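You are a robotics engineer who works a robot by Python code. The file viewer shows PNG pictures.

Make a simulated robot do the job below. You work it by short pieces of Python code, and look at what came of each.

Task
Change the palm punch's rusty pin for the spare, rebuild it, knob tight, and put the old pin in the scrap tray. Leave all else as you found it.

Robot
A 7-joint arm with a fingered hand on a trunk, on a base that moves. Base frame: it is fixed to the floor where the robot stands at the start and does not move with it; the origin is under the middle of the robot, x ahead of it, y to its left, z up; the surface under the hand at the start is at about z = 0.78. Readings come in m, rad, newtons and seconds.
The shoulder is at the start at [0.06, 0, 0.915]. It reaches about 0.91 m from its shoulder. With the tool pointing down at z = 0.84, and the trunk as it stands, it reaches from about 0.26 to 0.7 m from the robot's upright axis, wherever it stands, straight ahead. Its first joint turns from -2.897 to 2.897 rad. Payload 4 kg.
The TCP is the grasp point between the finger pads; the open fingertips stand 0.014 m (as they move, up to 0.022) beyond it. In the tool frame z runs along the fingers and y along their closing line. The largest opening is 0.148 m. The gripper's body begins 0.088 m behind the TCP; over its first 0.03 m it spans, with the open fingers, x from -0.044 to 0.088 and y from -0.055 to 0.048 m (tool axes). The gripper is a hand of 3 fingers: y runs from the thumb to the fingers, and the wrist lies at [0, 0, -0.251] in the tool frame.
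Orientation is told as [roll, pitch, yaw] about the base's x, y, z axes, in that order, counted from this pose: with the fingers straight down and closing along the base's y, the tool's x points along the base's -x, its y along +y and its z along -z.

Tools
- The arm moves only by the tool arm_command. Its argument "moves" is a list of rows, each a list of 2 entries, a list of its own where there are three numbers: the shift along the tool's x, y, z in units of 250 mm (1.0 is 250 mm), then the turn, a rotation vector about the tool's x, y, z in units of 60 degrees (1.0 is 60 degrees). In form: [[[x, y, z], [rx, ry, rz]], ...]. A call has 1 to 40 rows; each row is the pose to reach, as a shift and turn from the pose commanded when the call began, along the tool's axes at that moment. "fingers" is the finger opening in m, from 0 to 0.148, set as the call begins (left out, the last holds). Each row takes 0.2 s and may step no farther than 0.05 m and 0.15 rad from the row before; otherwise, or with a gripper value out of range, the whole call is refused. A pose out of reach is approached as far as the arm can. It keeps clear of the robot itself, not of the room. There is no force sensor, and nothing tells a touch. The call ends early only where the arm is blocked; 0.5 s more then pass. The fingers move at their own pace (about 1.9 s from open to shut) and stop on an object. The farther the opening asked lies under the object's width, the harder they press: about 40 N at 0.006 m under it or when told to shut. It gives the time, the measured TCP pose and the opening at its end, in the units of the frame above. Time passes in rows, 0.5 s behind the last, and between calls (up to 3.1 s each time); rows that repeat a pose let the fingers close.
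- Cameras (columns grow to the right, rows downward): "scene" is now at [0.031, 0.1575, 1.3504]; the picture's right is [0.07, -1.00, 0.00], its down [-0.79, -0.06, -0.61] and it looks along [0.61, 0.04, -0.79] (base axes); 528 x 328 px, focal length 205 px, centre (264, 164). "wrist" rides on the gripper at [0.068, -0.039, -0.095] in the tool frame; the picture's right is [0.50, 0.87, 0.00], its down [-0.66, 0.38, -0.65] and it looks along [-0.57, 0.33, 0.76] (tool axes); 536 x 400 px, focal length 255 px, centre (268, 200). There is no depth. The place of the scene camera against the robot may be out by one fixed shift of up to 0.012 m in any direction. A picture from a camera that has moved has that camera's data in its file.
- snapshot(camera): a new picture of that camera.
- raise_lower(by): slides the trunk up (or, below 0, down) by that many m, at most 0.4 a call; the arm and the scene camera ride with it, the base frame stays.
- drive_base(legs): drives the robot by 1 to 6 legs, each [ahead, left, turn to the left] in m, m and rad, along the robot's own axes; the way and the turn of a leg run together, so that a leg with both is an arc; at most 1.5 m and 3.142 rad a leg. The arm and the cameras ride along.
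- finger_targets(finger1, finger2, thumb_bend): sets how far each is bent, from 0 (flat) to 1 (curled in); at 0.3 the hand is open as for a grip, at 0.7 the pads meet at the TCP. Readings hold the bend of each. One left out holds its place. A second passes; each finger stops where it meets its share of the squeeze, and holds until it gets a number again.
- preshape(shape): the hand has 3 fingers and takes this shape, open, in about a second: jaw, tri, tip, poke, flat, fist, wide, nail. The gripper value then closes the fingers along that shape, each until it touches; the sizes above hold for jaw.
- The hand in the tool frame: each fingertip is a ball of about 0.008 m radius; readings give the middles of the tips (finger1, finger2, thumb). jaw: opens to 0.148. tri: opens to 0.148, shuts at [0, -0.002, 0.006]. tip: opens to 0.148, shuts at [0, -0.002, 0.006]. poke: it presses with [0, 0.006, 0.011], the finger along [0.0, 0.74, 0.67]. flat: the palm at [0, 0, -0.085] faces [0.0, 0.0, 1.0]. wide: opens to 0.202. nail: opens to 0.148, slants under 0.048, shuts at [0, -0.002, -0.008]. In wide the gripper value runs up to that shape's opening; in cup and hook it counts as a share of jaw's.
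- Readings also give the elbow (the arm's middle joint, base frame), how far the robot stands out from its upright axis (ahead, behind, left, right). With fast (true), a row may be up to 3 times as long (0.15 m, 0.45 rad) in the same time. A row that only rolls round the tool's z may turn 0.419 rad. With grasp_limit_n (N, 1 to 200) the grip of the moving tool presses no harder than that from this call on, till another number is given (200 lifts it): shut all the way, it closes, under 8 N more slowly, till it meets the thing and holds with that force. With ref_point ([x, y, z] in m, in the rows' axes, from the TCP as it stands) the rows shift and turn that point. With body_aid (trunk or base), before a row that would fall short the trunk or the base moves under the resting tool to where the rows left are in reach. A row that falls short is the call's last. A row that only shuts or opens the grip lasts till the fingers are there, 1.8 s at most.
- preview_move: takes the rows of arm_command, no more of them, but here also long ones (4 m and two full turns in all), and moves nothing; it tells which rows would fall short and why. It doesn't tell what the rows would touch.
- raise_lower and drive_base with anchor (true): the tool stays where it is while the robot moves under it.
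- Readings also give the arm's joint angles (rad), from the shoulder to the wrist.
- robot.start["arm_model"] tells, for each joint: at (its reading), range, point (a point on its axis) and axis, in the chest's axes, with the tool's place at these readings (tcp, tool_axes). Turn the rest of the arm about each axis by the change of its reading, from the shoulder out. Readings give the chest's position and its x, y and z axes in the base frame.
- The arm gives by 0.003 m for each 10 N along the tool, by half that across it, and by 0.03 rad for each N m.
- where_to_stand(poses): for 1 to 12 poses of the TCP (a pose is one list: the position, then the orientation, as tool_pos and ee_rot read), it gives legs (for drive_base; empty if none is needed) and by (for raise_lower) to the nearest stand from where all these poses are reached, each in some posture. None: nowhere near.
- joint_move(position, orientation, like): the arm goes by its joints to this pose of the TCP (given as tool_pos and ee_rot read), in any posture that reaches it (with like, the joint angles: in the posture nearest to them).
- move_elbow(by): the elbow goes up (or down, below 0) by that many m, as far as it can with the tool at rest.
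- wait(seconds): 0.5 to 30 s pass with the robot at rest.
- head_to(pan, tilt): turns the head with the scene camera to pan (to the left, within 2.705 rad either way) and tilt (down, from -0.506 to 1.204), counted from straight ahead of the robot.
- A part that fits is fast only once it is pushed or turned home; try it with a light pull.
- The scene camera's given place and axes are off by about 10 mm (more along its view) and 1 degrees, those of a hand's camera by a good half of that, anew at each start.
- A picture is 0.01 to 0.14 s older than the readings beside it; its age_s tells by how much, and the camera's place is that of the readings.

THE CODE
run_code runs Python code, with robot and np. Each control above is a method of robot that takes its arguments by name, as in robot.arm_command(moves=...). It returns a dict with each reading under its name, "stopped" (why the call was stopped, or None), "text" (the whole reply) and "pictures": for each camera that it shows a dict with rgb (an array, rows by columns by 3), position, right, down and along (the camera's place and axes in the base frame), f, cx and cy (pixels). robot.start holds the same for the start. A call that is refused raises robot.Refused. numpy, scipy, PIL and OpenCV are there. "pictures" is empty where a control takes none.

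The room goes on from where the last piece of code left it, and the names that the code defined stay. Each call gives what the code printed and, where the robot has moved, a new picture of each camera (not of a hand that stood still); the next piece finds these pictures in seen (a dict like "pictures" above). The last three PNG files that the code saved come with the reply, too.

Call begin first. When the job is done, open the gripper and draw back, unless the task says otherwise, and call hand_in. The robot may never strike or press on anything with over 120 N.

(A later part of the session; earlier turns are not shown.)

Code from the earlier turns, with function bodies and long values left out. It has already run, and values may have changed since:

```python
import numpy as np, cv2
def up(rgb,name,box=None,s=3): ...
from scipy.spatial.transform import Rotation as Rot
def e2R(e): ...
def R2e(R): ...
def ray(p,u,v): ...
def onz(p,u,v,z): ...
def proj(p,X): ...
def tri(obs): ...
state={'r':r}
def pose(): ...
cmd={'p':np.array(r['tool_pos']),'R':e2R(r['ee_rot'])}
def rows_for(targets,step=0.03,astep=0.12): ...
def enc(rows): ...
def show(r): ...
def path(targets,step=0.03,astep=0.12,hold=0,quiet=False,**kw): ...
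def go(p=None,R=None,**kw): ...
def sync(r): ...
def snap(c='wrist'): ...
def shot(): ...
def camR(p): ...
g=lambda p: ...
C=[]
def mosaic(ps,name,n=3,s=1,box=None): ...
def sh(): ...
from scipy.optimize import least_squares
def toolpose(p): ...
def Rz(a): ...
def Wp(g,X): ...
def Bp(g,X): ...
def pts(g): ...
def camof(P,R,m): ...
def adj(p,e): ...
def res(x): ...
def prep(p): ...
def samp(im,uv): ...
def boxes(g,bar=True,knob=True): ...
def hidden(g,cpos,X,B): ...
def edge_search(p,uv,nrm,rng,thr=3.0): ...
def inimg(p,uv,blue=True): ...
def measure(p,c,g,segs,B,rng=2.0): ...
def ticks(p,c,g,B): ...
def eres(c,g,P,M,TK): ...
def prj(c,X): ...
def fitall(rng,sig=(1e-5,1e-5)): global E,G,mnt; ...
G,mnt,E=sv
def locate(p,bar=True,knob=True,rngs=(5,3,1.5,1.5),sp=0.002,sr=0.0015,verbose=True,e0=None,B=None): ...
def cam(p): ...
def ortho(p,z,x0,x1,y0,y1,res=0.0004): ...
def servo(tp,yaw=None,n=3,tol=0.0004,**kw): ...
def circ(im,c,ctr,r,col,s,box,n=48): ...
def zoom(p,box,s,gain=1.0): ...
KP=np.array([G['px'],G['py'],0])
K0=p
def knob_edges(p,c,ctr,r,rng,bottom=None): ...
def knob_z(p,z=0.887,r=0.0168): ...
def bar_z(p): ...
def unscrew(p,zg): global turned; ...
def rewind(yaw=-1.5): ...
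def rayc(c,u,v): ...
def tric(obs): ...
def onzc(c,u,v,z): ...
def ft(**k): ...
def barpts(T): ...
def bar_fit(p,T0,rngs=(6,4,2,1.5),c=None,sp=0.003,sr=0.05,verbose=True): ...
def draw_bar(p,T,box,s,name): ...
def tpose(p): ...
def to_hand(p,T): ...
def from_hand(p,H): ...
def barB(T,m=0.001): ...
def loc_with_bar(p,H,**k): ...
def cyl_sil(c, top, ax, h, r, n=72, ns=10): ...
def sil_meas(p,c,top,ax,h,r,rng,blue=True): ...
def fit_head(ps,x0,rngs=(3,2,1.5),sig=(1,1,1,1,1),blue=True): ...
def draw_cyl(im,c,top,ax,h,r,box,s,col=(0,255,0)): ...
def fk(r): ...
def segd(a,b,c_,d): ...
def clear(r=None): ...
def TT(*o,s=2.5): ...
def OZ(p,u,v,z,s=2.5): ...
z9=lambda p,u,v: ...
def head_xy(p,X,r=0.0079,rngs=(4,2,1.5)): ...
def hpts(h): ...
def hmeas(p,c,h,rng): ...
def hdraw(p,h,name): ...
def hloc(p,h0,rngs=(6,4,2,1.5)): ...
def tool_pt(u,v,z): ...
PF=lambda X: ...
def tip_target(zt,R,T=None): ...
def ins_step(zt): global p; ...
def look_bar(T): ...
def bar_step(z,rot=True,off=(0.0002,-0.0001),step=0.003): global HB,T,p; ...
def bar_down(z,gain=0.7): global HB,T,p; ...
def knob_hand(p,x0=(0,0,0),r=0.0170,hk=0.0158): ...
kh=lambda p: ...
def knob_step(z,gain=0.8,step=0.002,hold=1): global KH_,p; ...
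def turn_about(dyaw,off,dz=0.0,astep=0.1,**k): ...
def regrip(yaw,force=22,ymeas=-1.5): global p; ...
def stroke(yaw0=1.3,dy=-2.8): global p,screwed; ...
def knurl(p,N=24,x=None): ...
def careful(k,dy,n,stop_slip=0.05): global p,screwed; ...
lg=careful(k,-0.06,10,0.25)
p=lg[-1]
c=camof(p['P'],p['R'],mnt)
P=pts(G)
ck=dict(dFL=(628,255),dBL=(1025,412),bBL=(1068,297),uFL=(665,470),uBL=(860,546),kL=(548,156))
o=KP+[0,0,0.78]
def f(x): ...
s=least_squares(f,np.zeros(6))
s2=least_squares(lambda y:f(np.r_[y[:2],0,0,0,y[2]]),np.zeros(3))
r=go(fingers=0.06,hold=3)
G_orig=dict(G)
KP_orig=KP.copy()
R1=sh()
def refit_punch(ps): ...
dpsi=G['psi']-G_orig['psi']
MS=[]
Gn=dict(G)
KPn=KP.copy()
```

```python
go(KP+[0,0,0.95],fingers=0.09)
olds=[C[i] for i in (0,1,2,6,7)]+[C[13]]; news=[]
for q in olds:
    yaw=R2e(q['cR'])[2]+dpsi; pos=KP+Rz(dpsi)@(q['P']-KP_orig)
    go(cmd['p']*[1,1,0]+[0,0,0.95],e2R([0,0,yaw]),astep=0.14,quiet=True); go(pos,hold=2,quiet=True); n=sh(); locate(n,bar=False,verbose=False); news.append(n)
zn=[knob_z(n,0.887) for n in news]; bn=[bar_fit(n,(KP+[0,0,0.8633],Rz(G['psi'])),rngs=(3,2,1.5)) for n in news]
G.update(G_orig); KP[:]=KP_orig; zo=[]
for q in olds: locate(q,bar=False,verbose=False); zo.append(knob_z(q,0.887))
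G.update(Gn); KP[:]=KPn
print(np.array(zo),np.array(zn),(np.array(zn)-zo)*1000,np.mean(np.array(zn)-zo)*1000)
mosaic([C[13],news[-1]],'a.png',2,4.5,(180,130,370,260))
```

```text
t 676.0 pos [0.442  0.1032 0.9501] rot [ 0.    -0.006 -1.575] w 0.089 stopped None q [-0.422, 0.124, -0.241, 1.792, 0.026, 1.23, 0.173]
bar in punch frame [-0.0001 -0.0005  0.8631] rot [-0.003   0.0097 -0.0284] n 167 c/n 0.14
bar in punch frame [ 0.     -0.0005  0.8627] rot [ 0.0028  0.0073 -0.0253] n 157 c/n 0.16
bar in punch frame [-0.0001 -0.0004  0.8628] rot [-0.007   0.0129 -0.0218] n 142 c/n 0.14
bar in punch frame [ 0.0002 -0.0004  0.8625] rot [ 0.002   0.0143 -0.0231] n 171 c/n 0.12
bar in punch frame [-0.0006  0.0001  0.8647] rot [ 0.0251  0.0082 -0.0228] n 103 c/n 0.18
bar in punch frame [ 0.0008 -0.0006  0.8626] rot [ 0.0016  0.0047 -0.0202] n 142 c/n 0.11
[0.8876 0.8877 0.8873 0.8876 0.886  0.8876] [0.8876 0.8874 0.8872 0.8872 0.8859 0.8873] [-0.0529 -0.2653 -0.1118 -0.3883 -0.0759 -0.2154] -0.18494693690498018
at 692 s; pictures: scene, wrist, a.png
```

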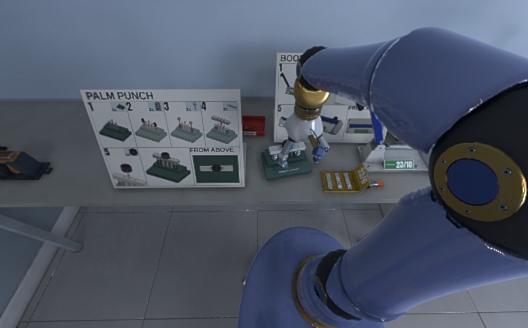

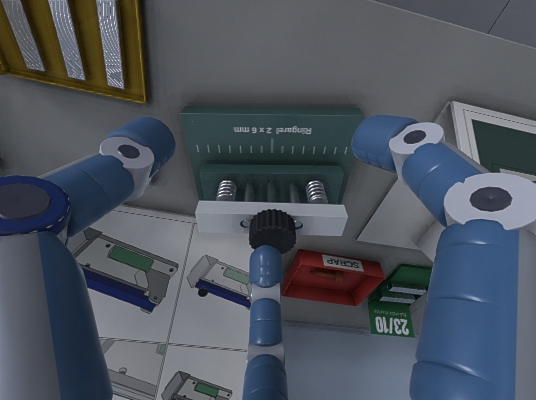

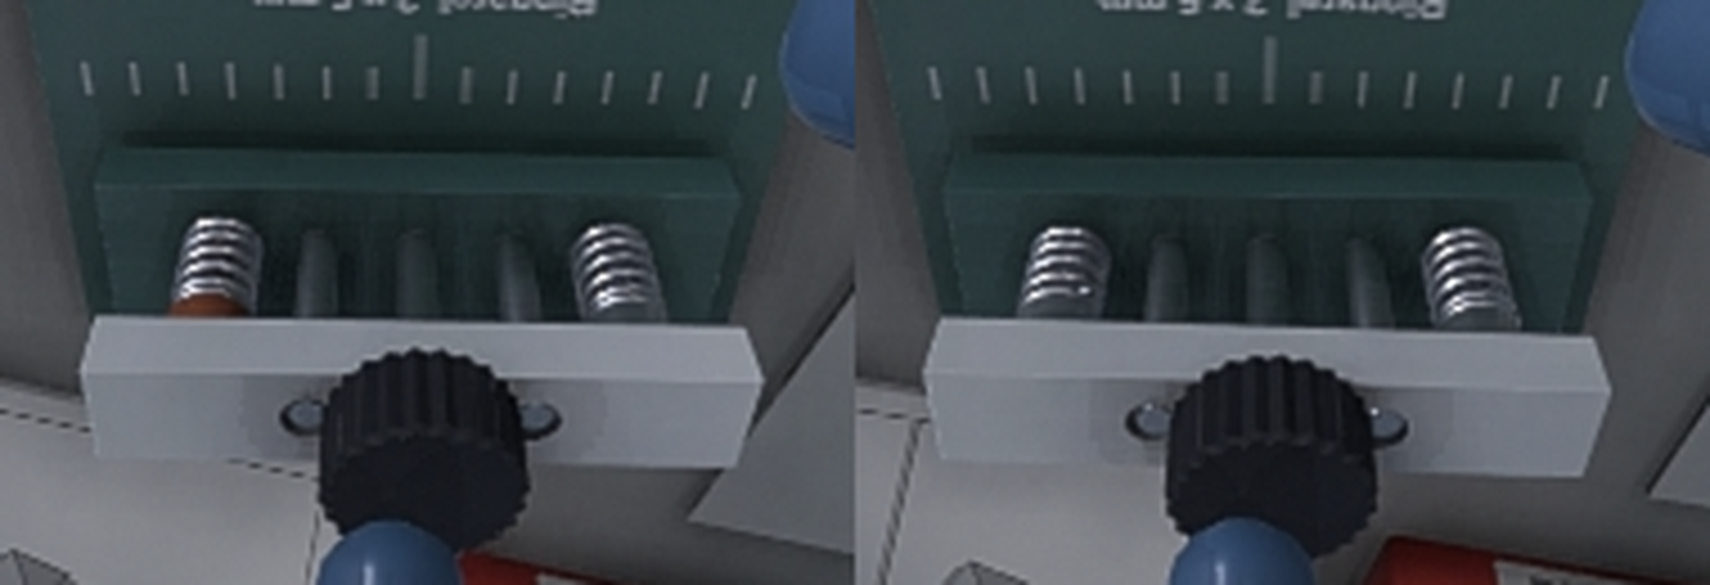

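```python
go([0.355,0.02,0.93],e2R([0,0,0.7]),fingers=0.047); go([0.355,0.015,0.835],hold=2); q=sh()
up(q['rgb'][::-1,::-1],'a.png',(270,0,440,170),7)
go([0.355,0.02,0.96]); go([0.38,0.08,1.10],e2R([0,0,0]),fingers=0.148,grasp_limit_n=200,hold=3)
q=sh(); up(q['rgb'],'b.png',None,2.5)
r=robot.head_to(pan=0.0,tilt=0.915); up(snap('scene')['rgb'],'c.png',(60,40,480,230),3.5)
```

```text
t 694.3 pos [0.3553 0.0182 0.9287] rot [-0.002 -0.002  0.697] w 0.0475 stopped None q [-0.335, -0.143, -0.325, 2.14, -0.051, 1.134, -2.239]
t 695.6 pos [0.3547 0.0128 0.8337] rot [-0.001  0.     0.693] w 0.0479 stopped None q [-0.311, 0.01, -0.354, 2.323, 0.003, 0.808, -2.316]
t 697.1 pos [0.3536 0.0169 0.9601] rot [-0.003 -0.002  0.693] w 0.0479 stopped None q [-0.325, -0.18, -0.307, 2.075, -0.059, 1.236, -2.229]
t 698.9 pos [0.3767 0.0779 1.0997] rot [-0.006 -0.002 -0.003] w 0.1477 stopped None q [-0.326, -0.093, -0.138, 1.567, -0.021, 1.663, -1.386]
at 700 s; pictures: scene, wrist, a.png, b.png, c.png
```

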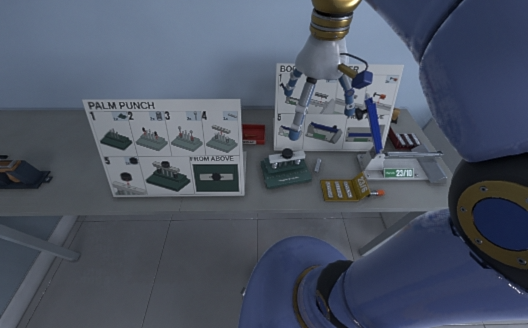

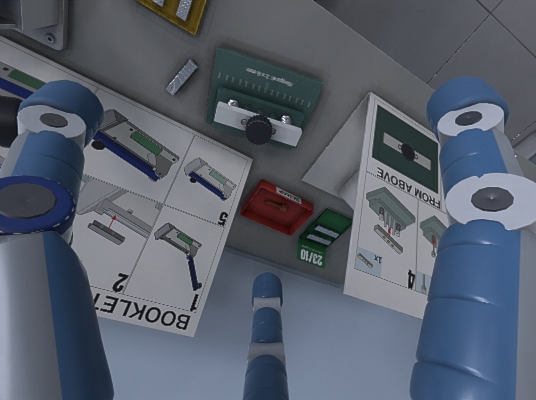

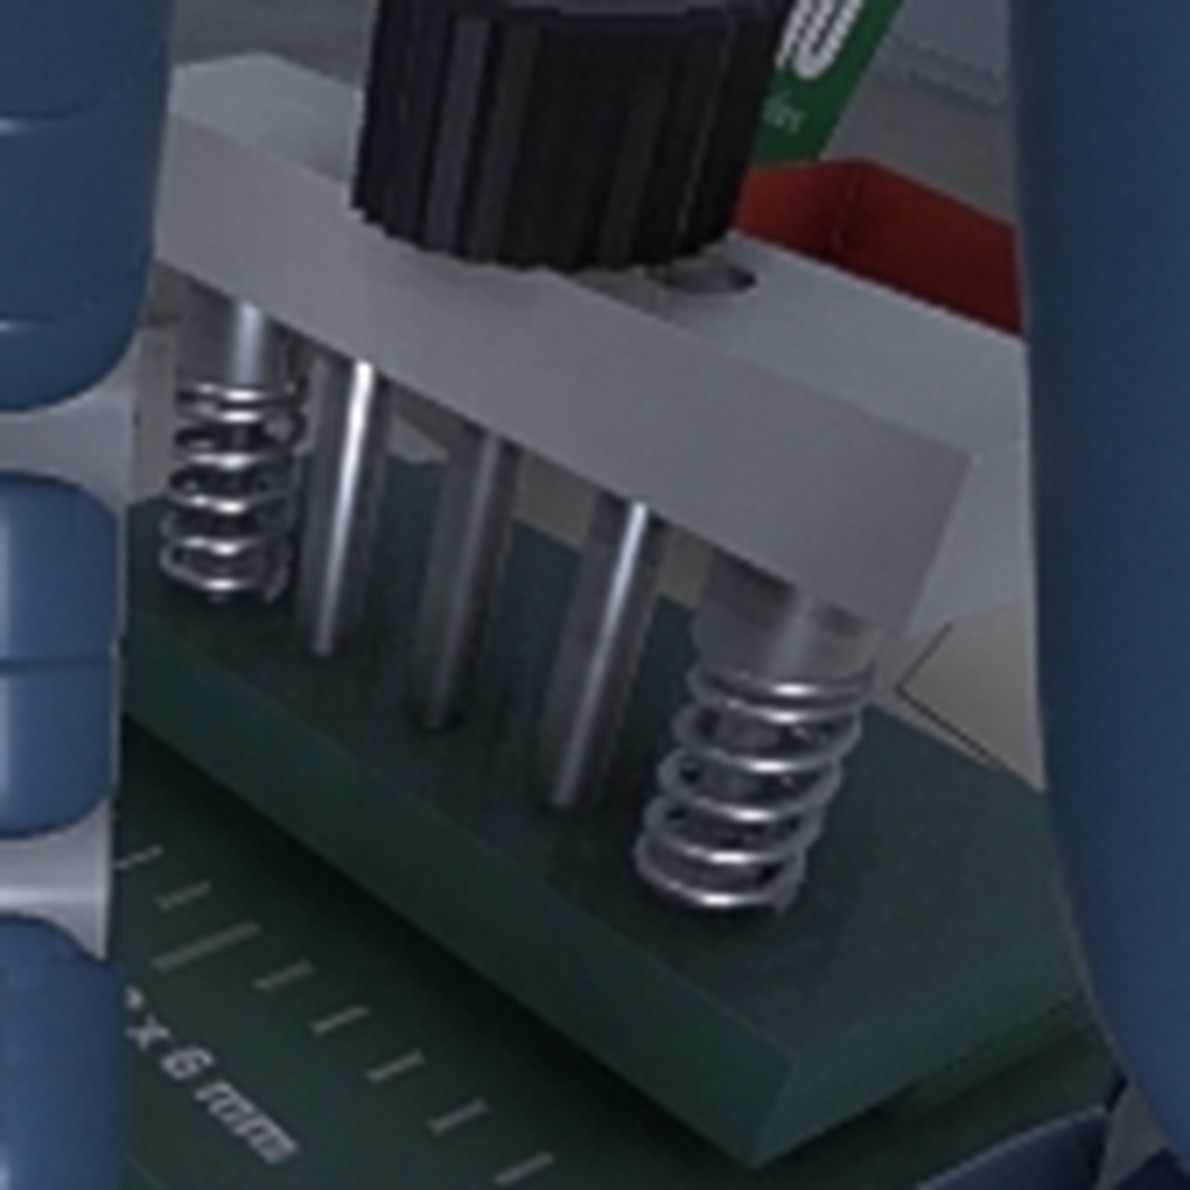

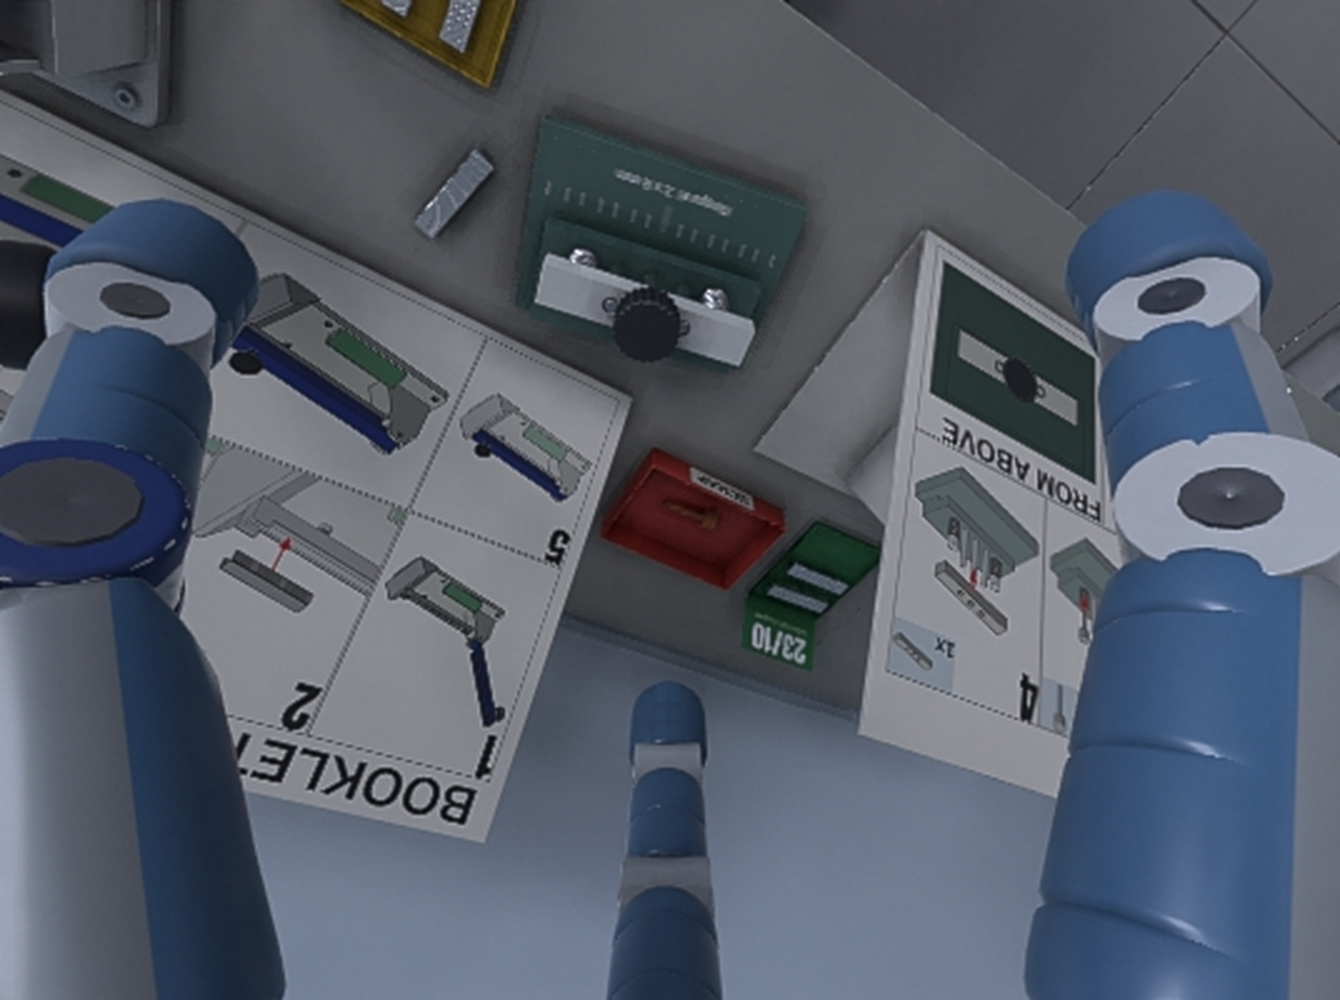

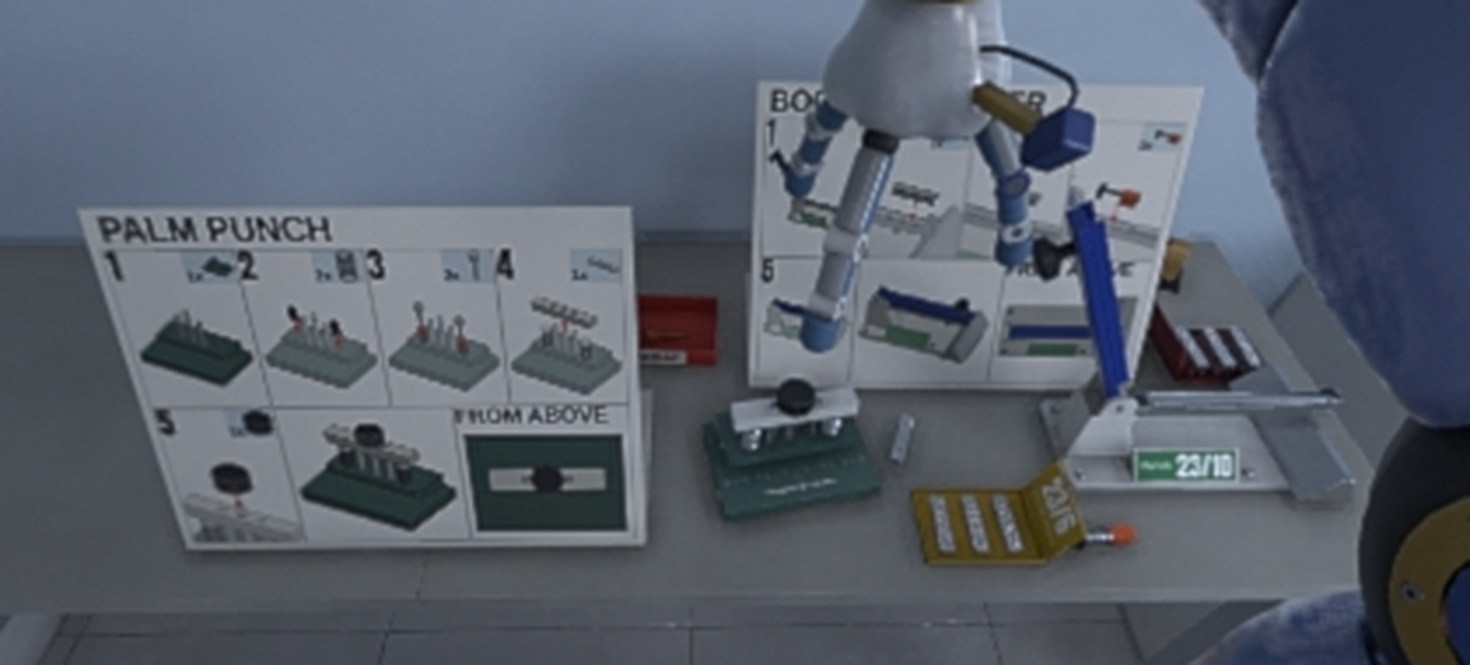

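Request:
hand_in()

```text
Handed in.
```

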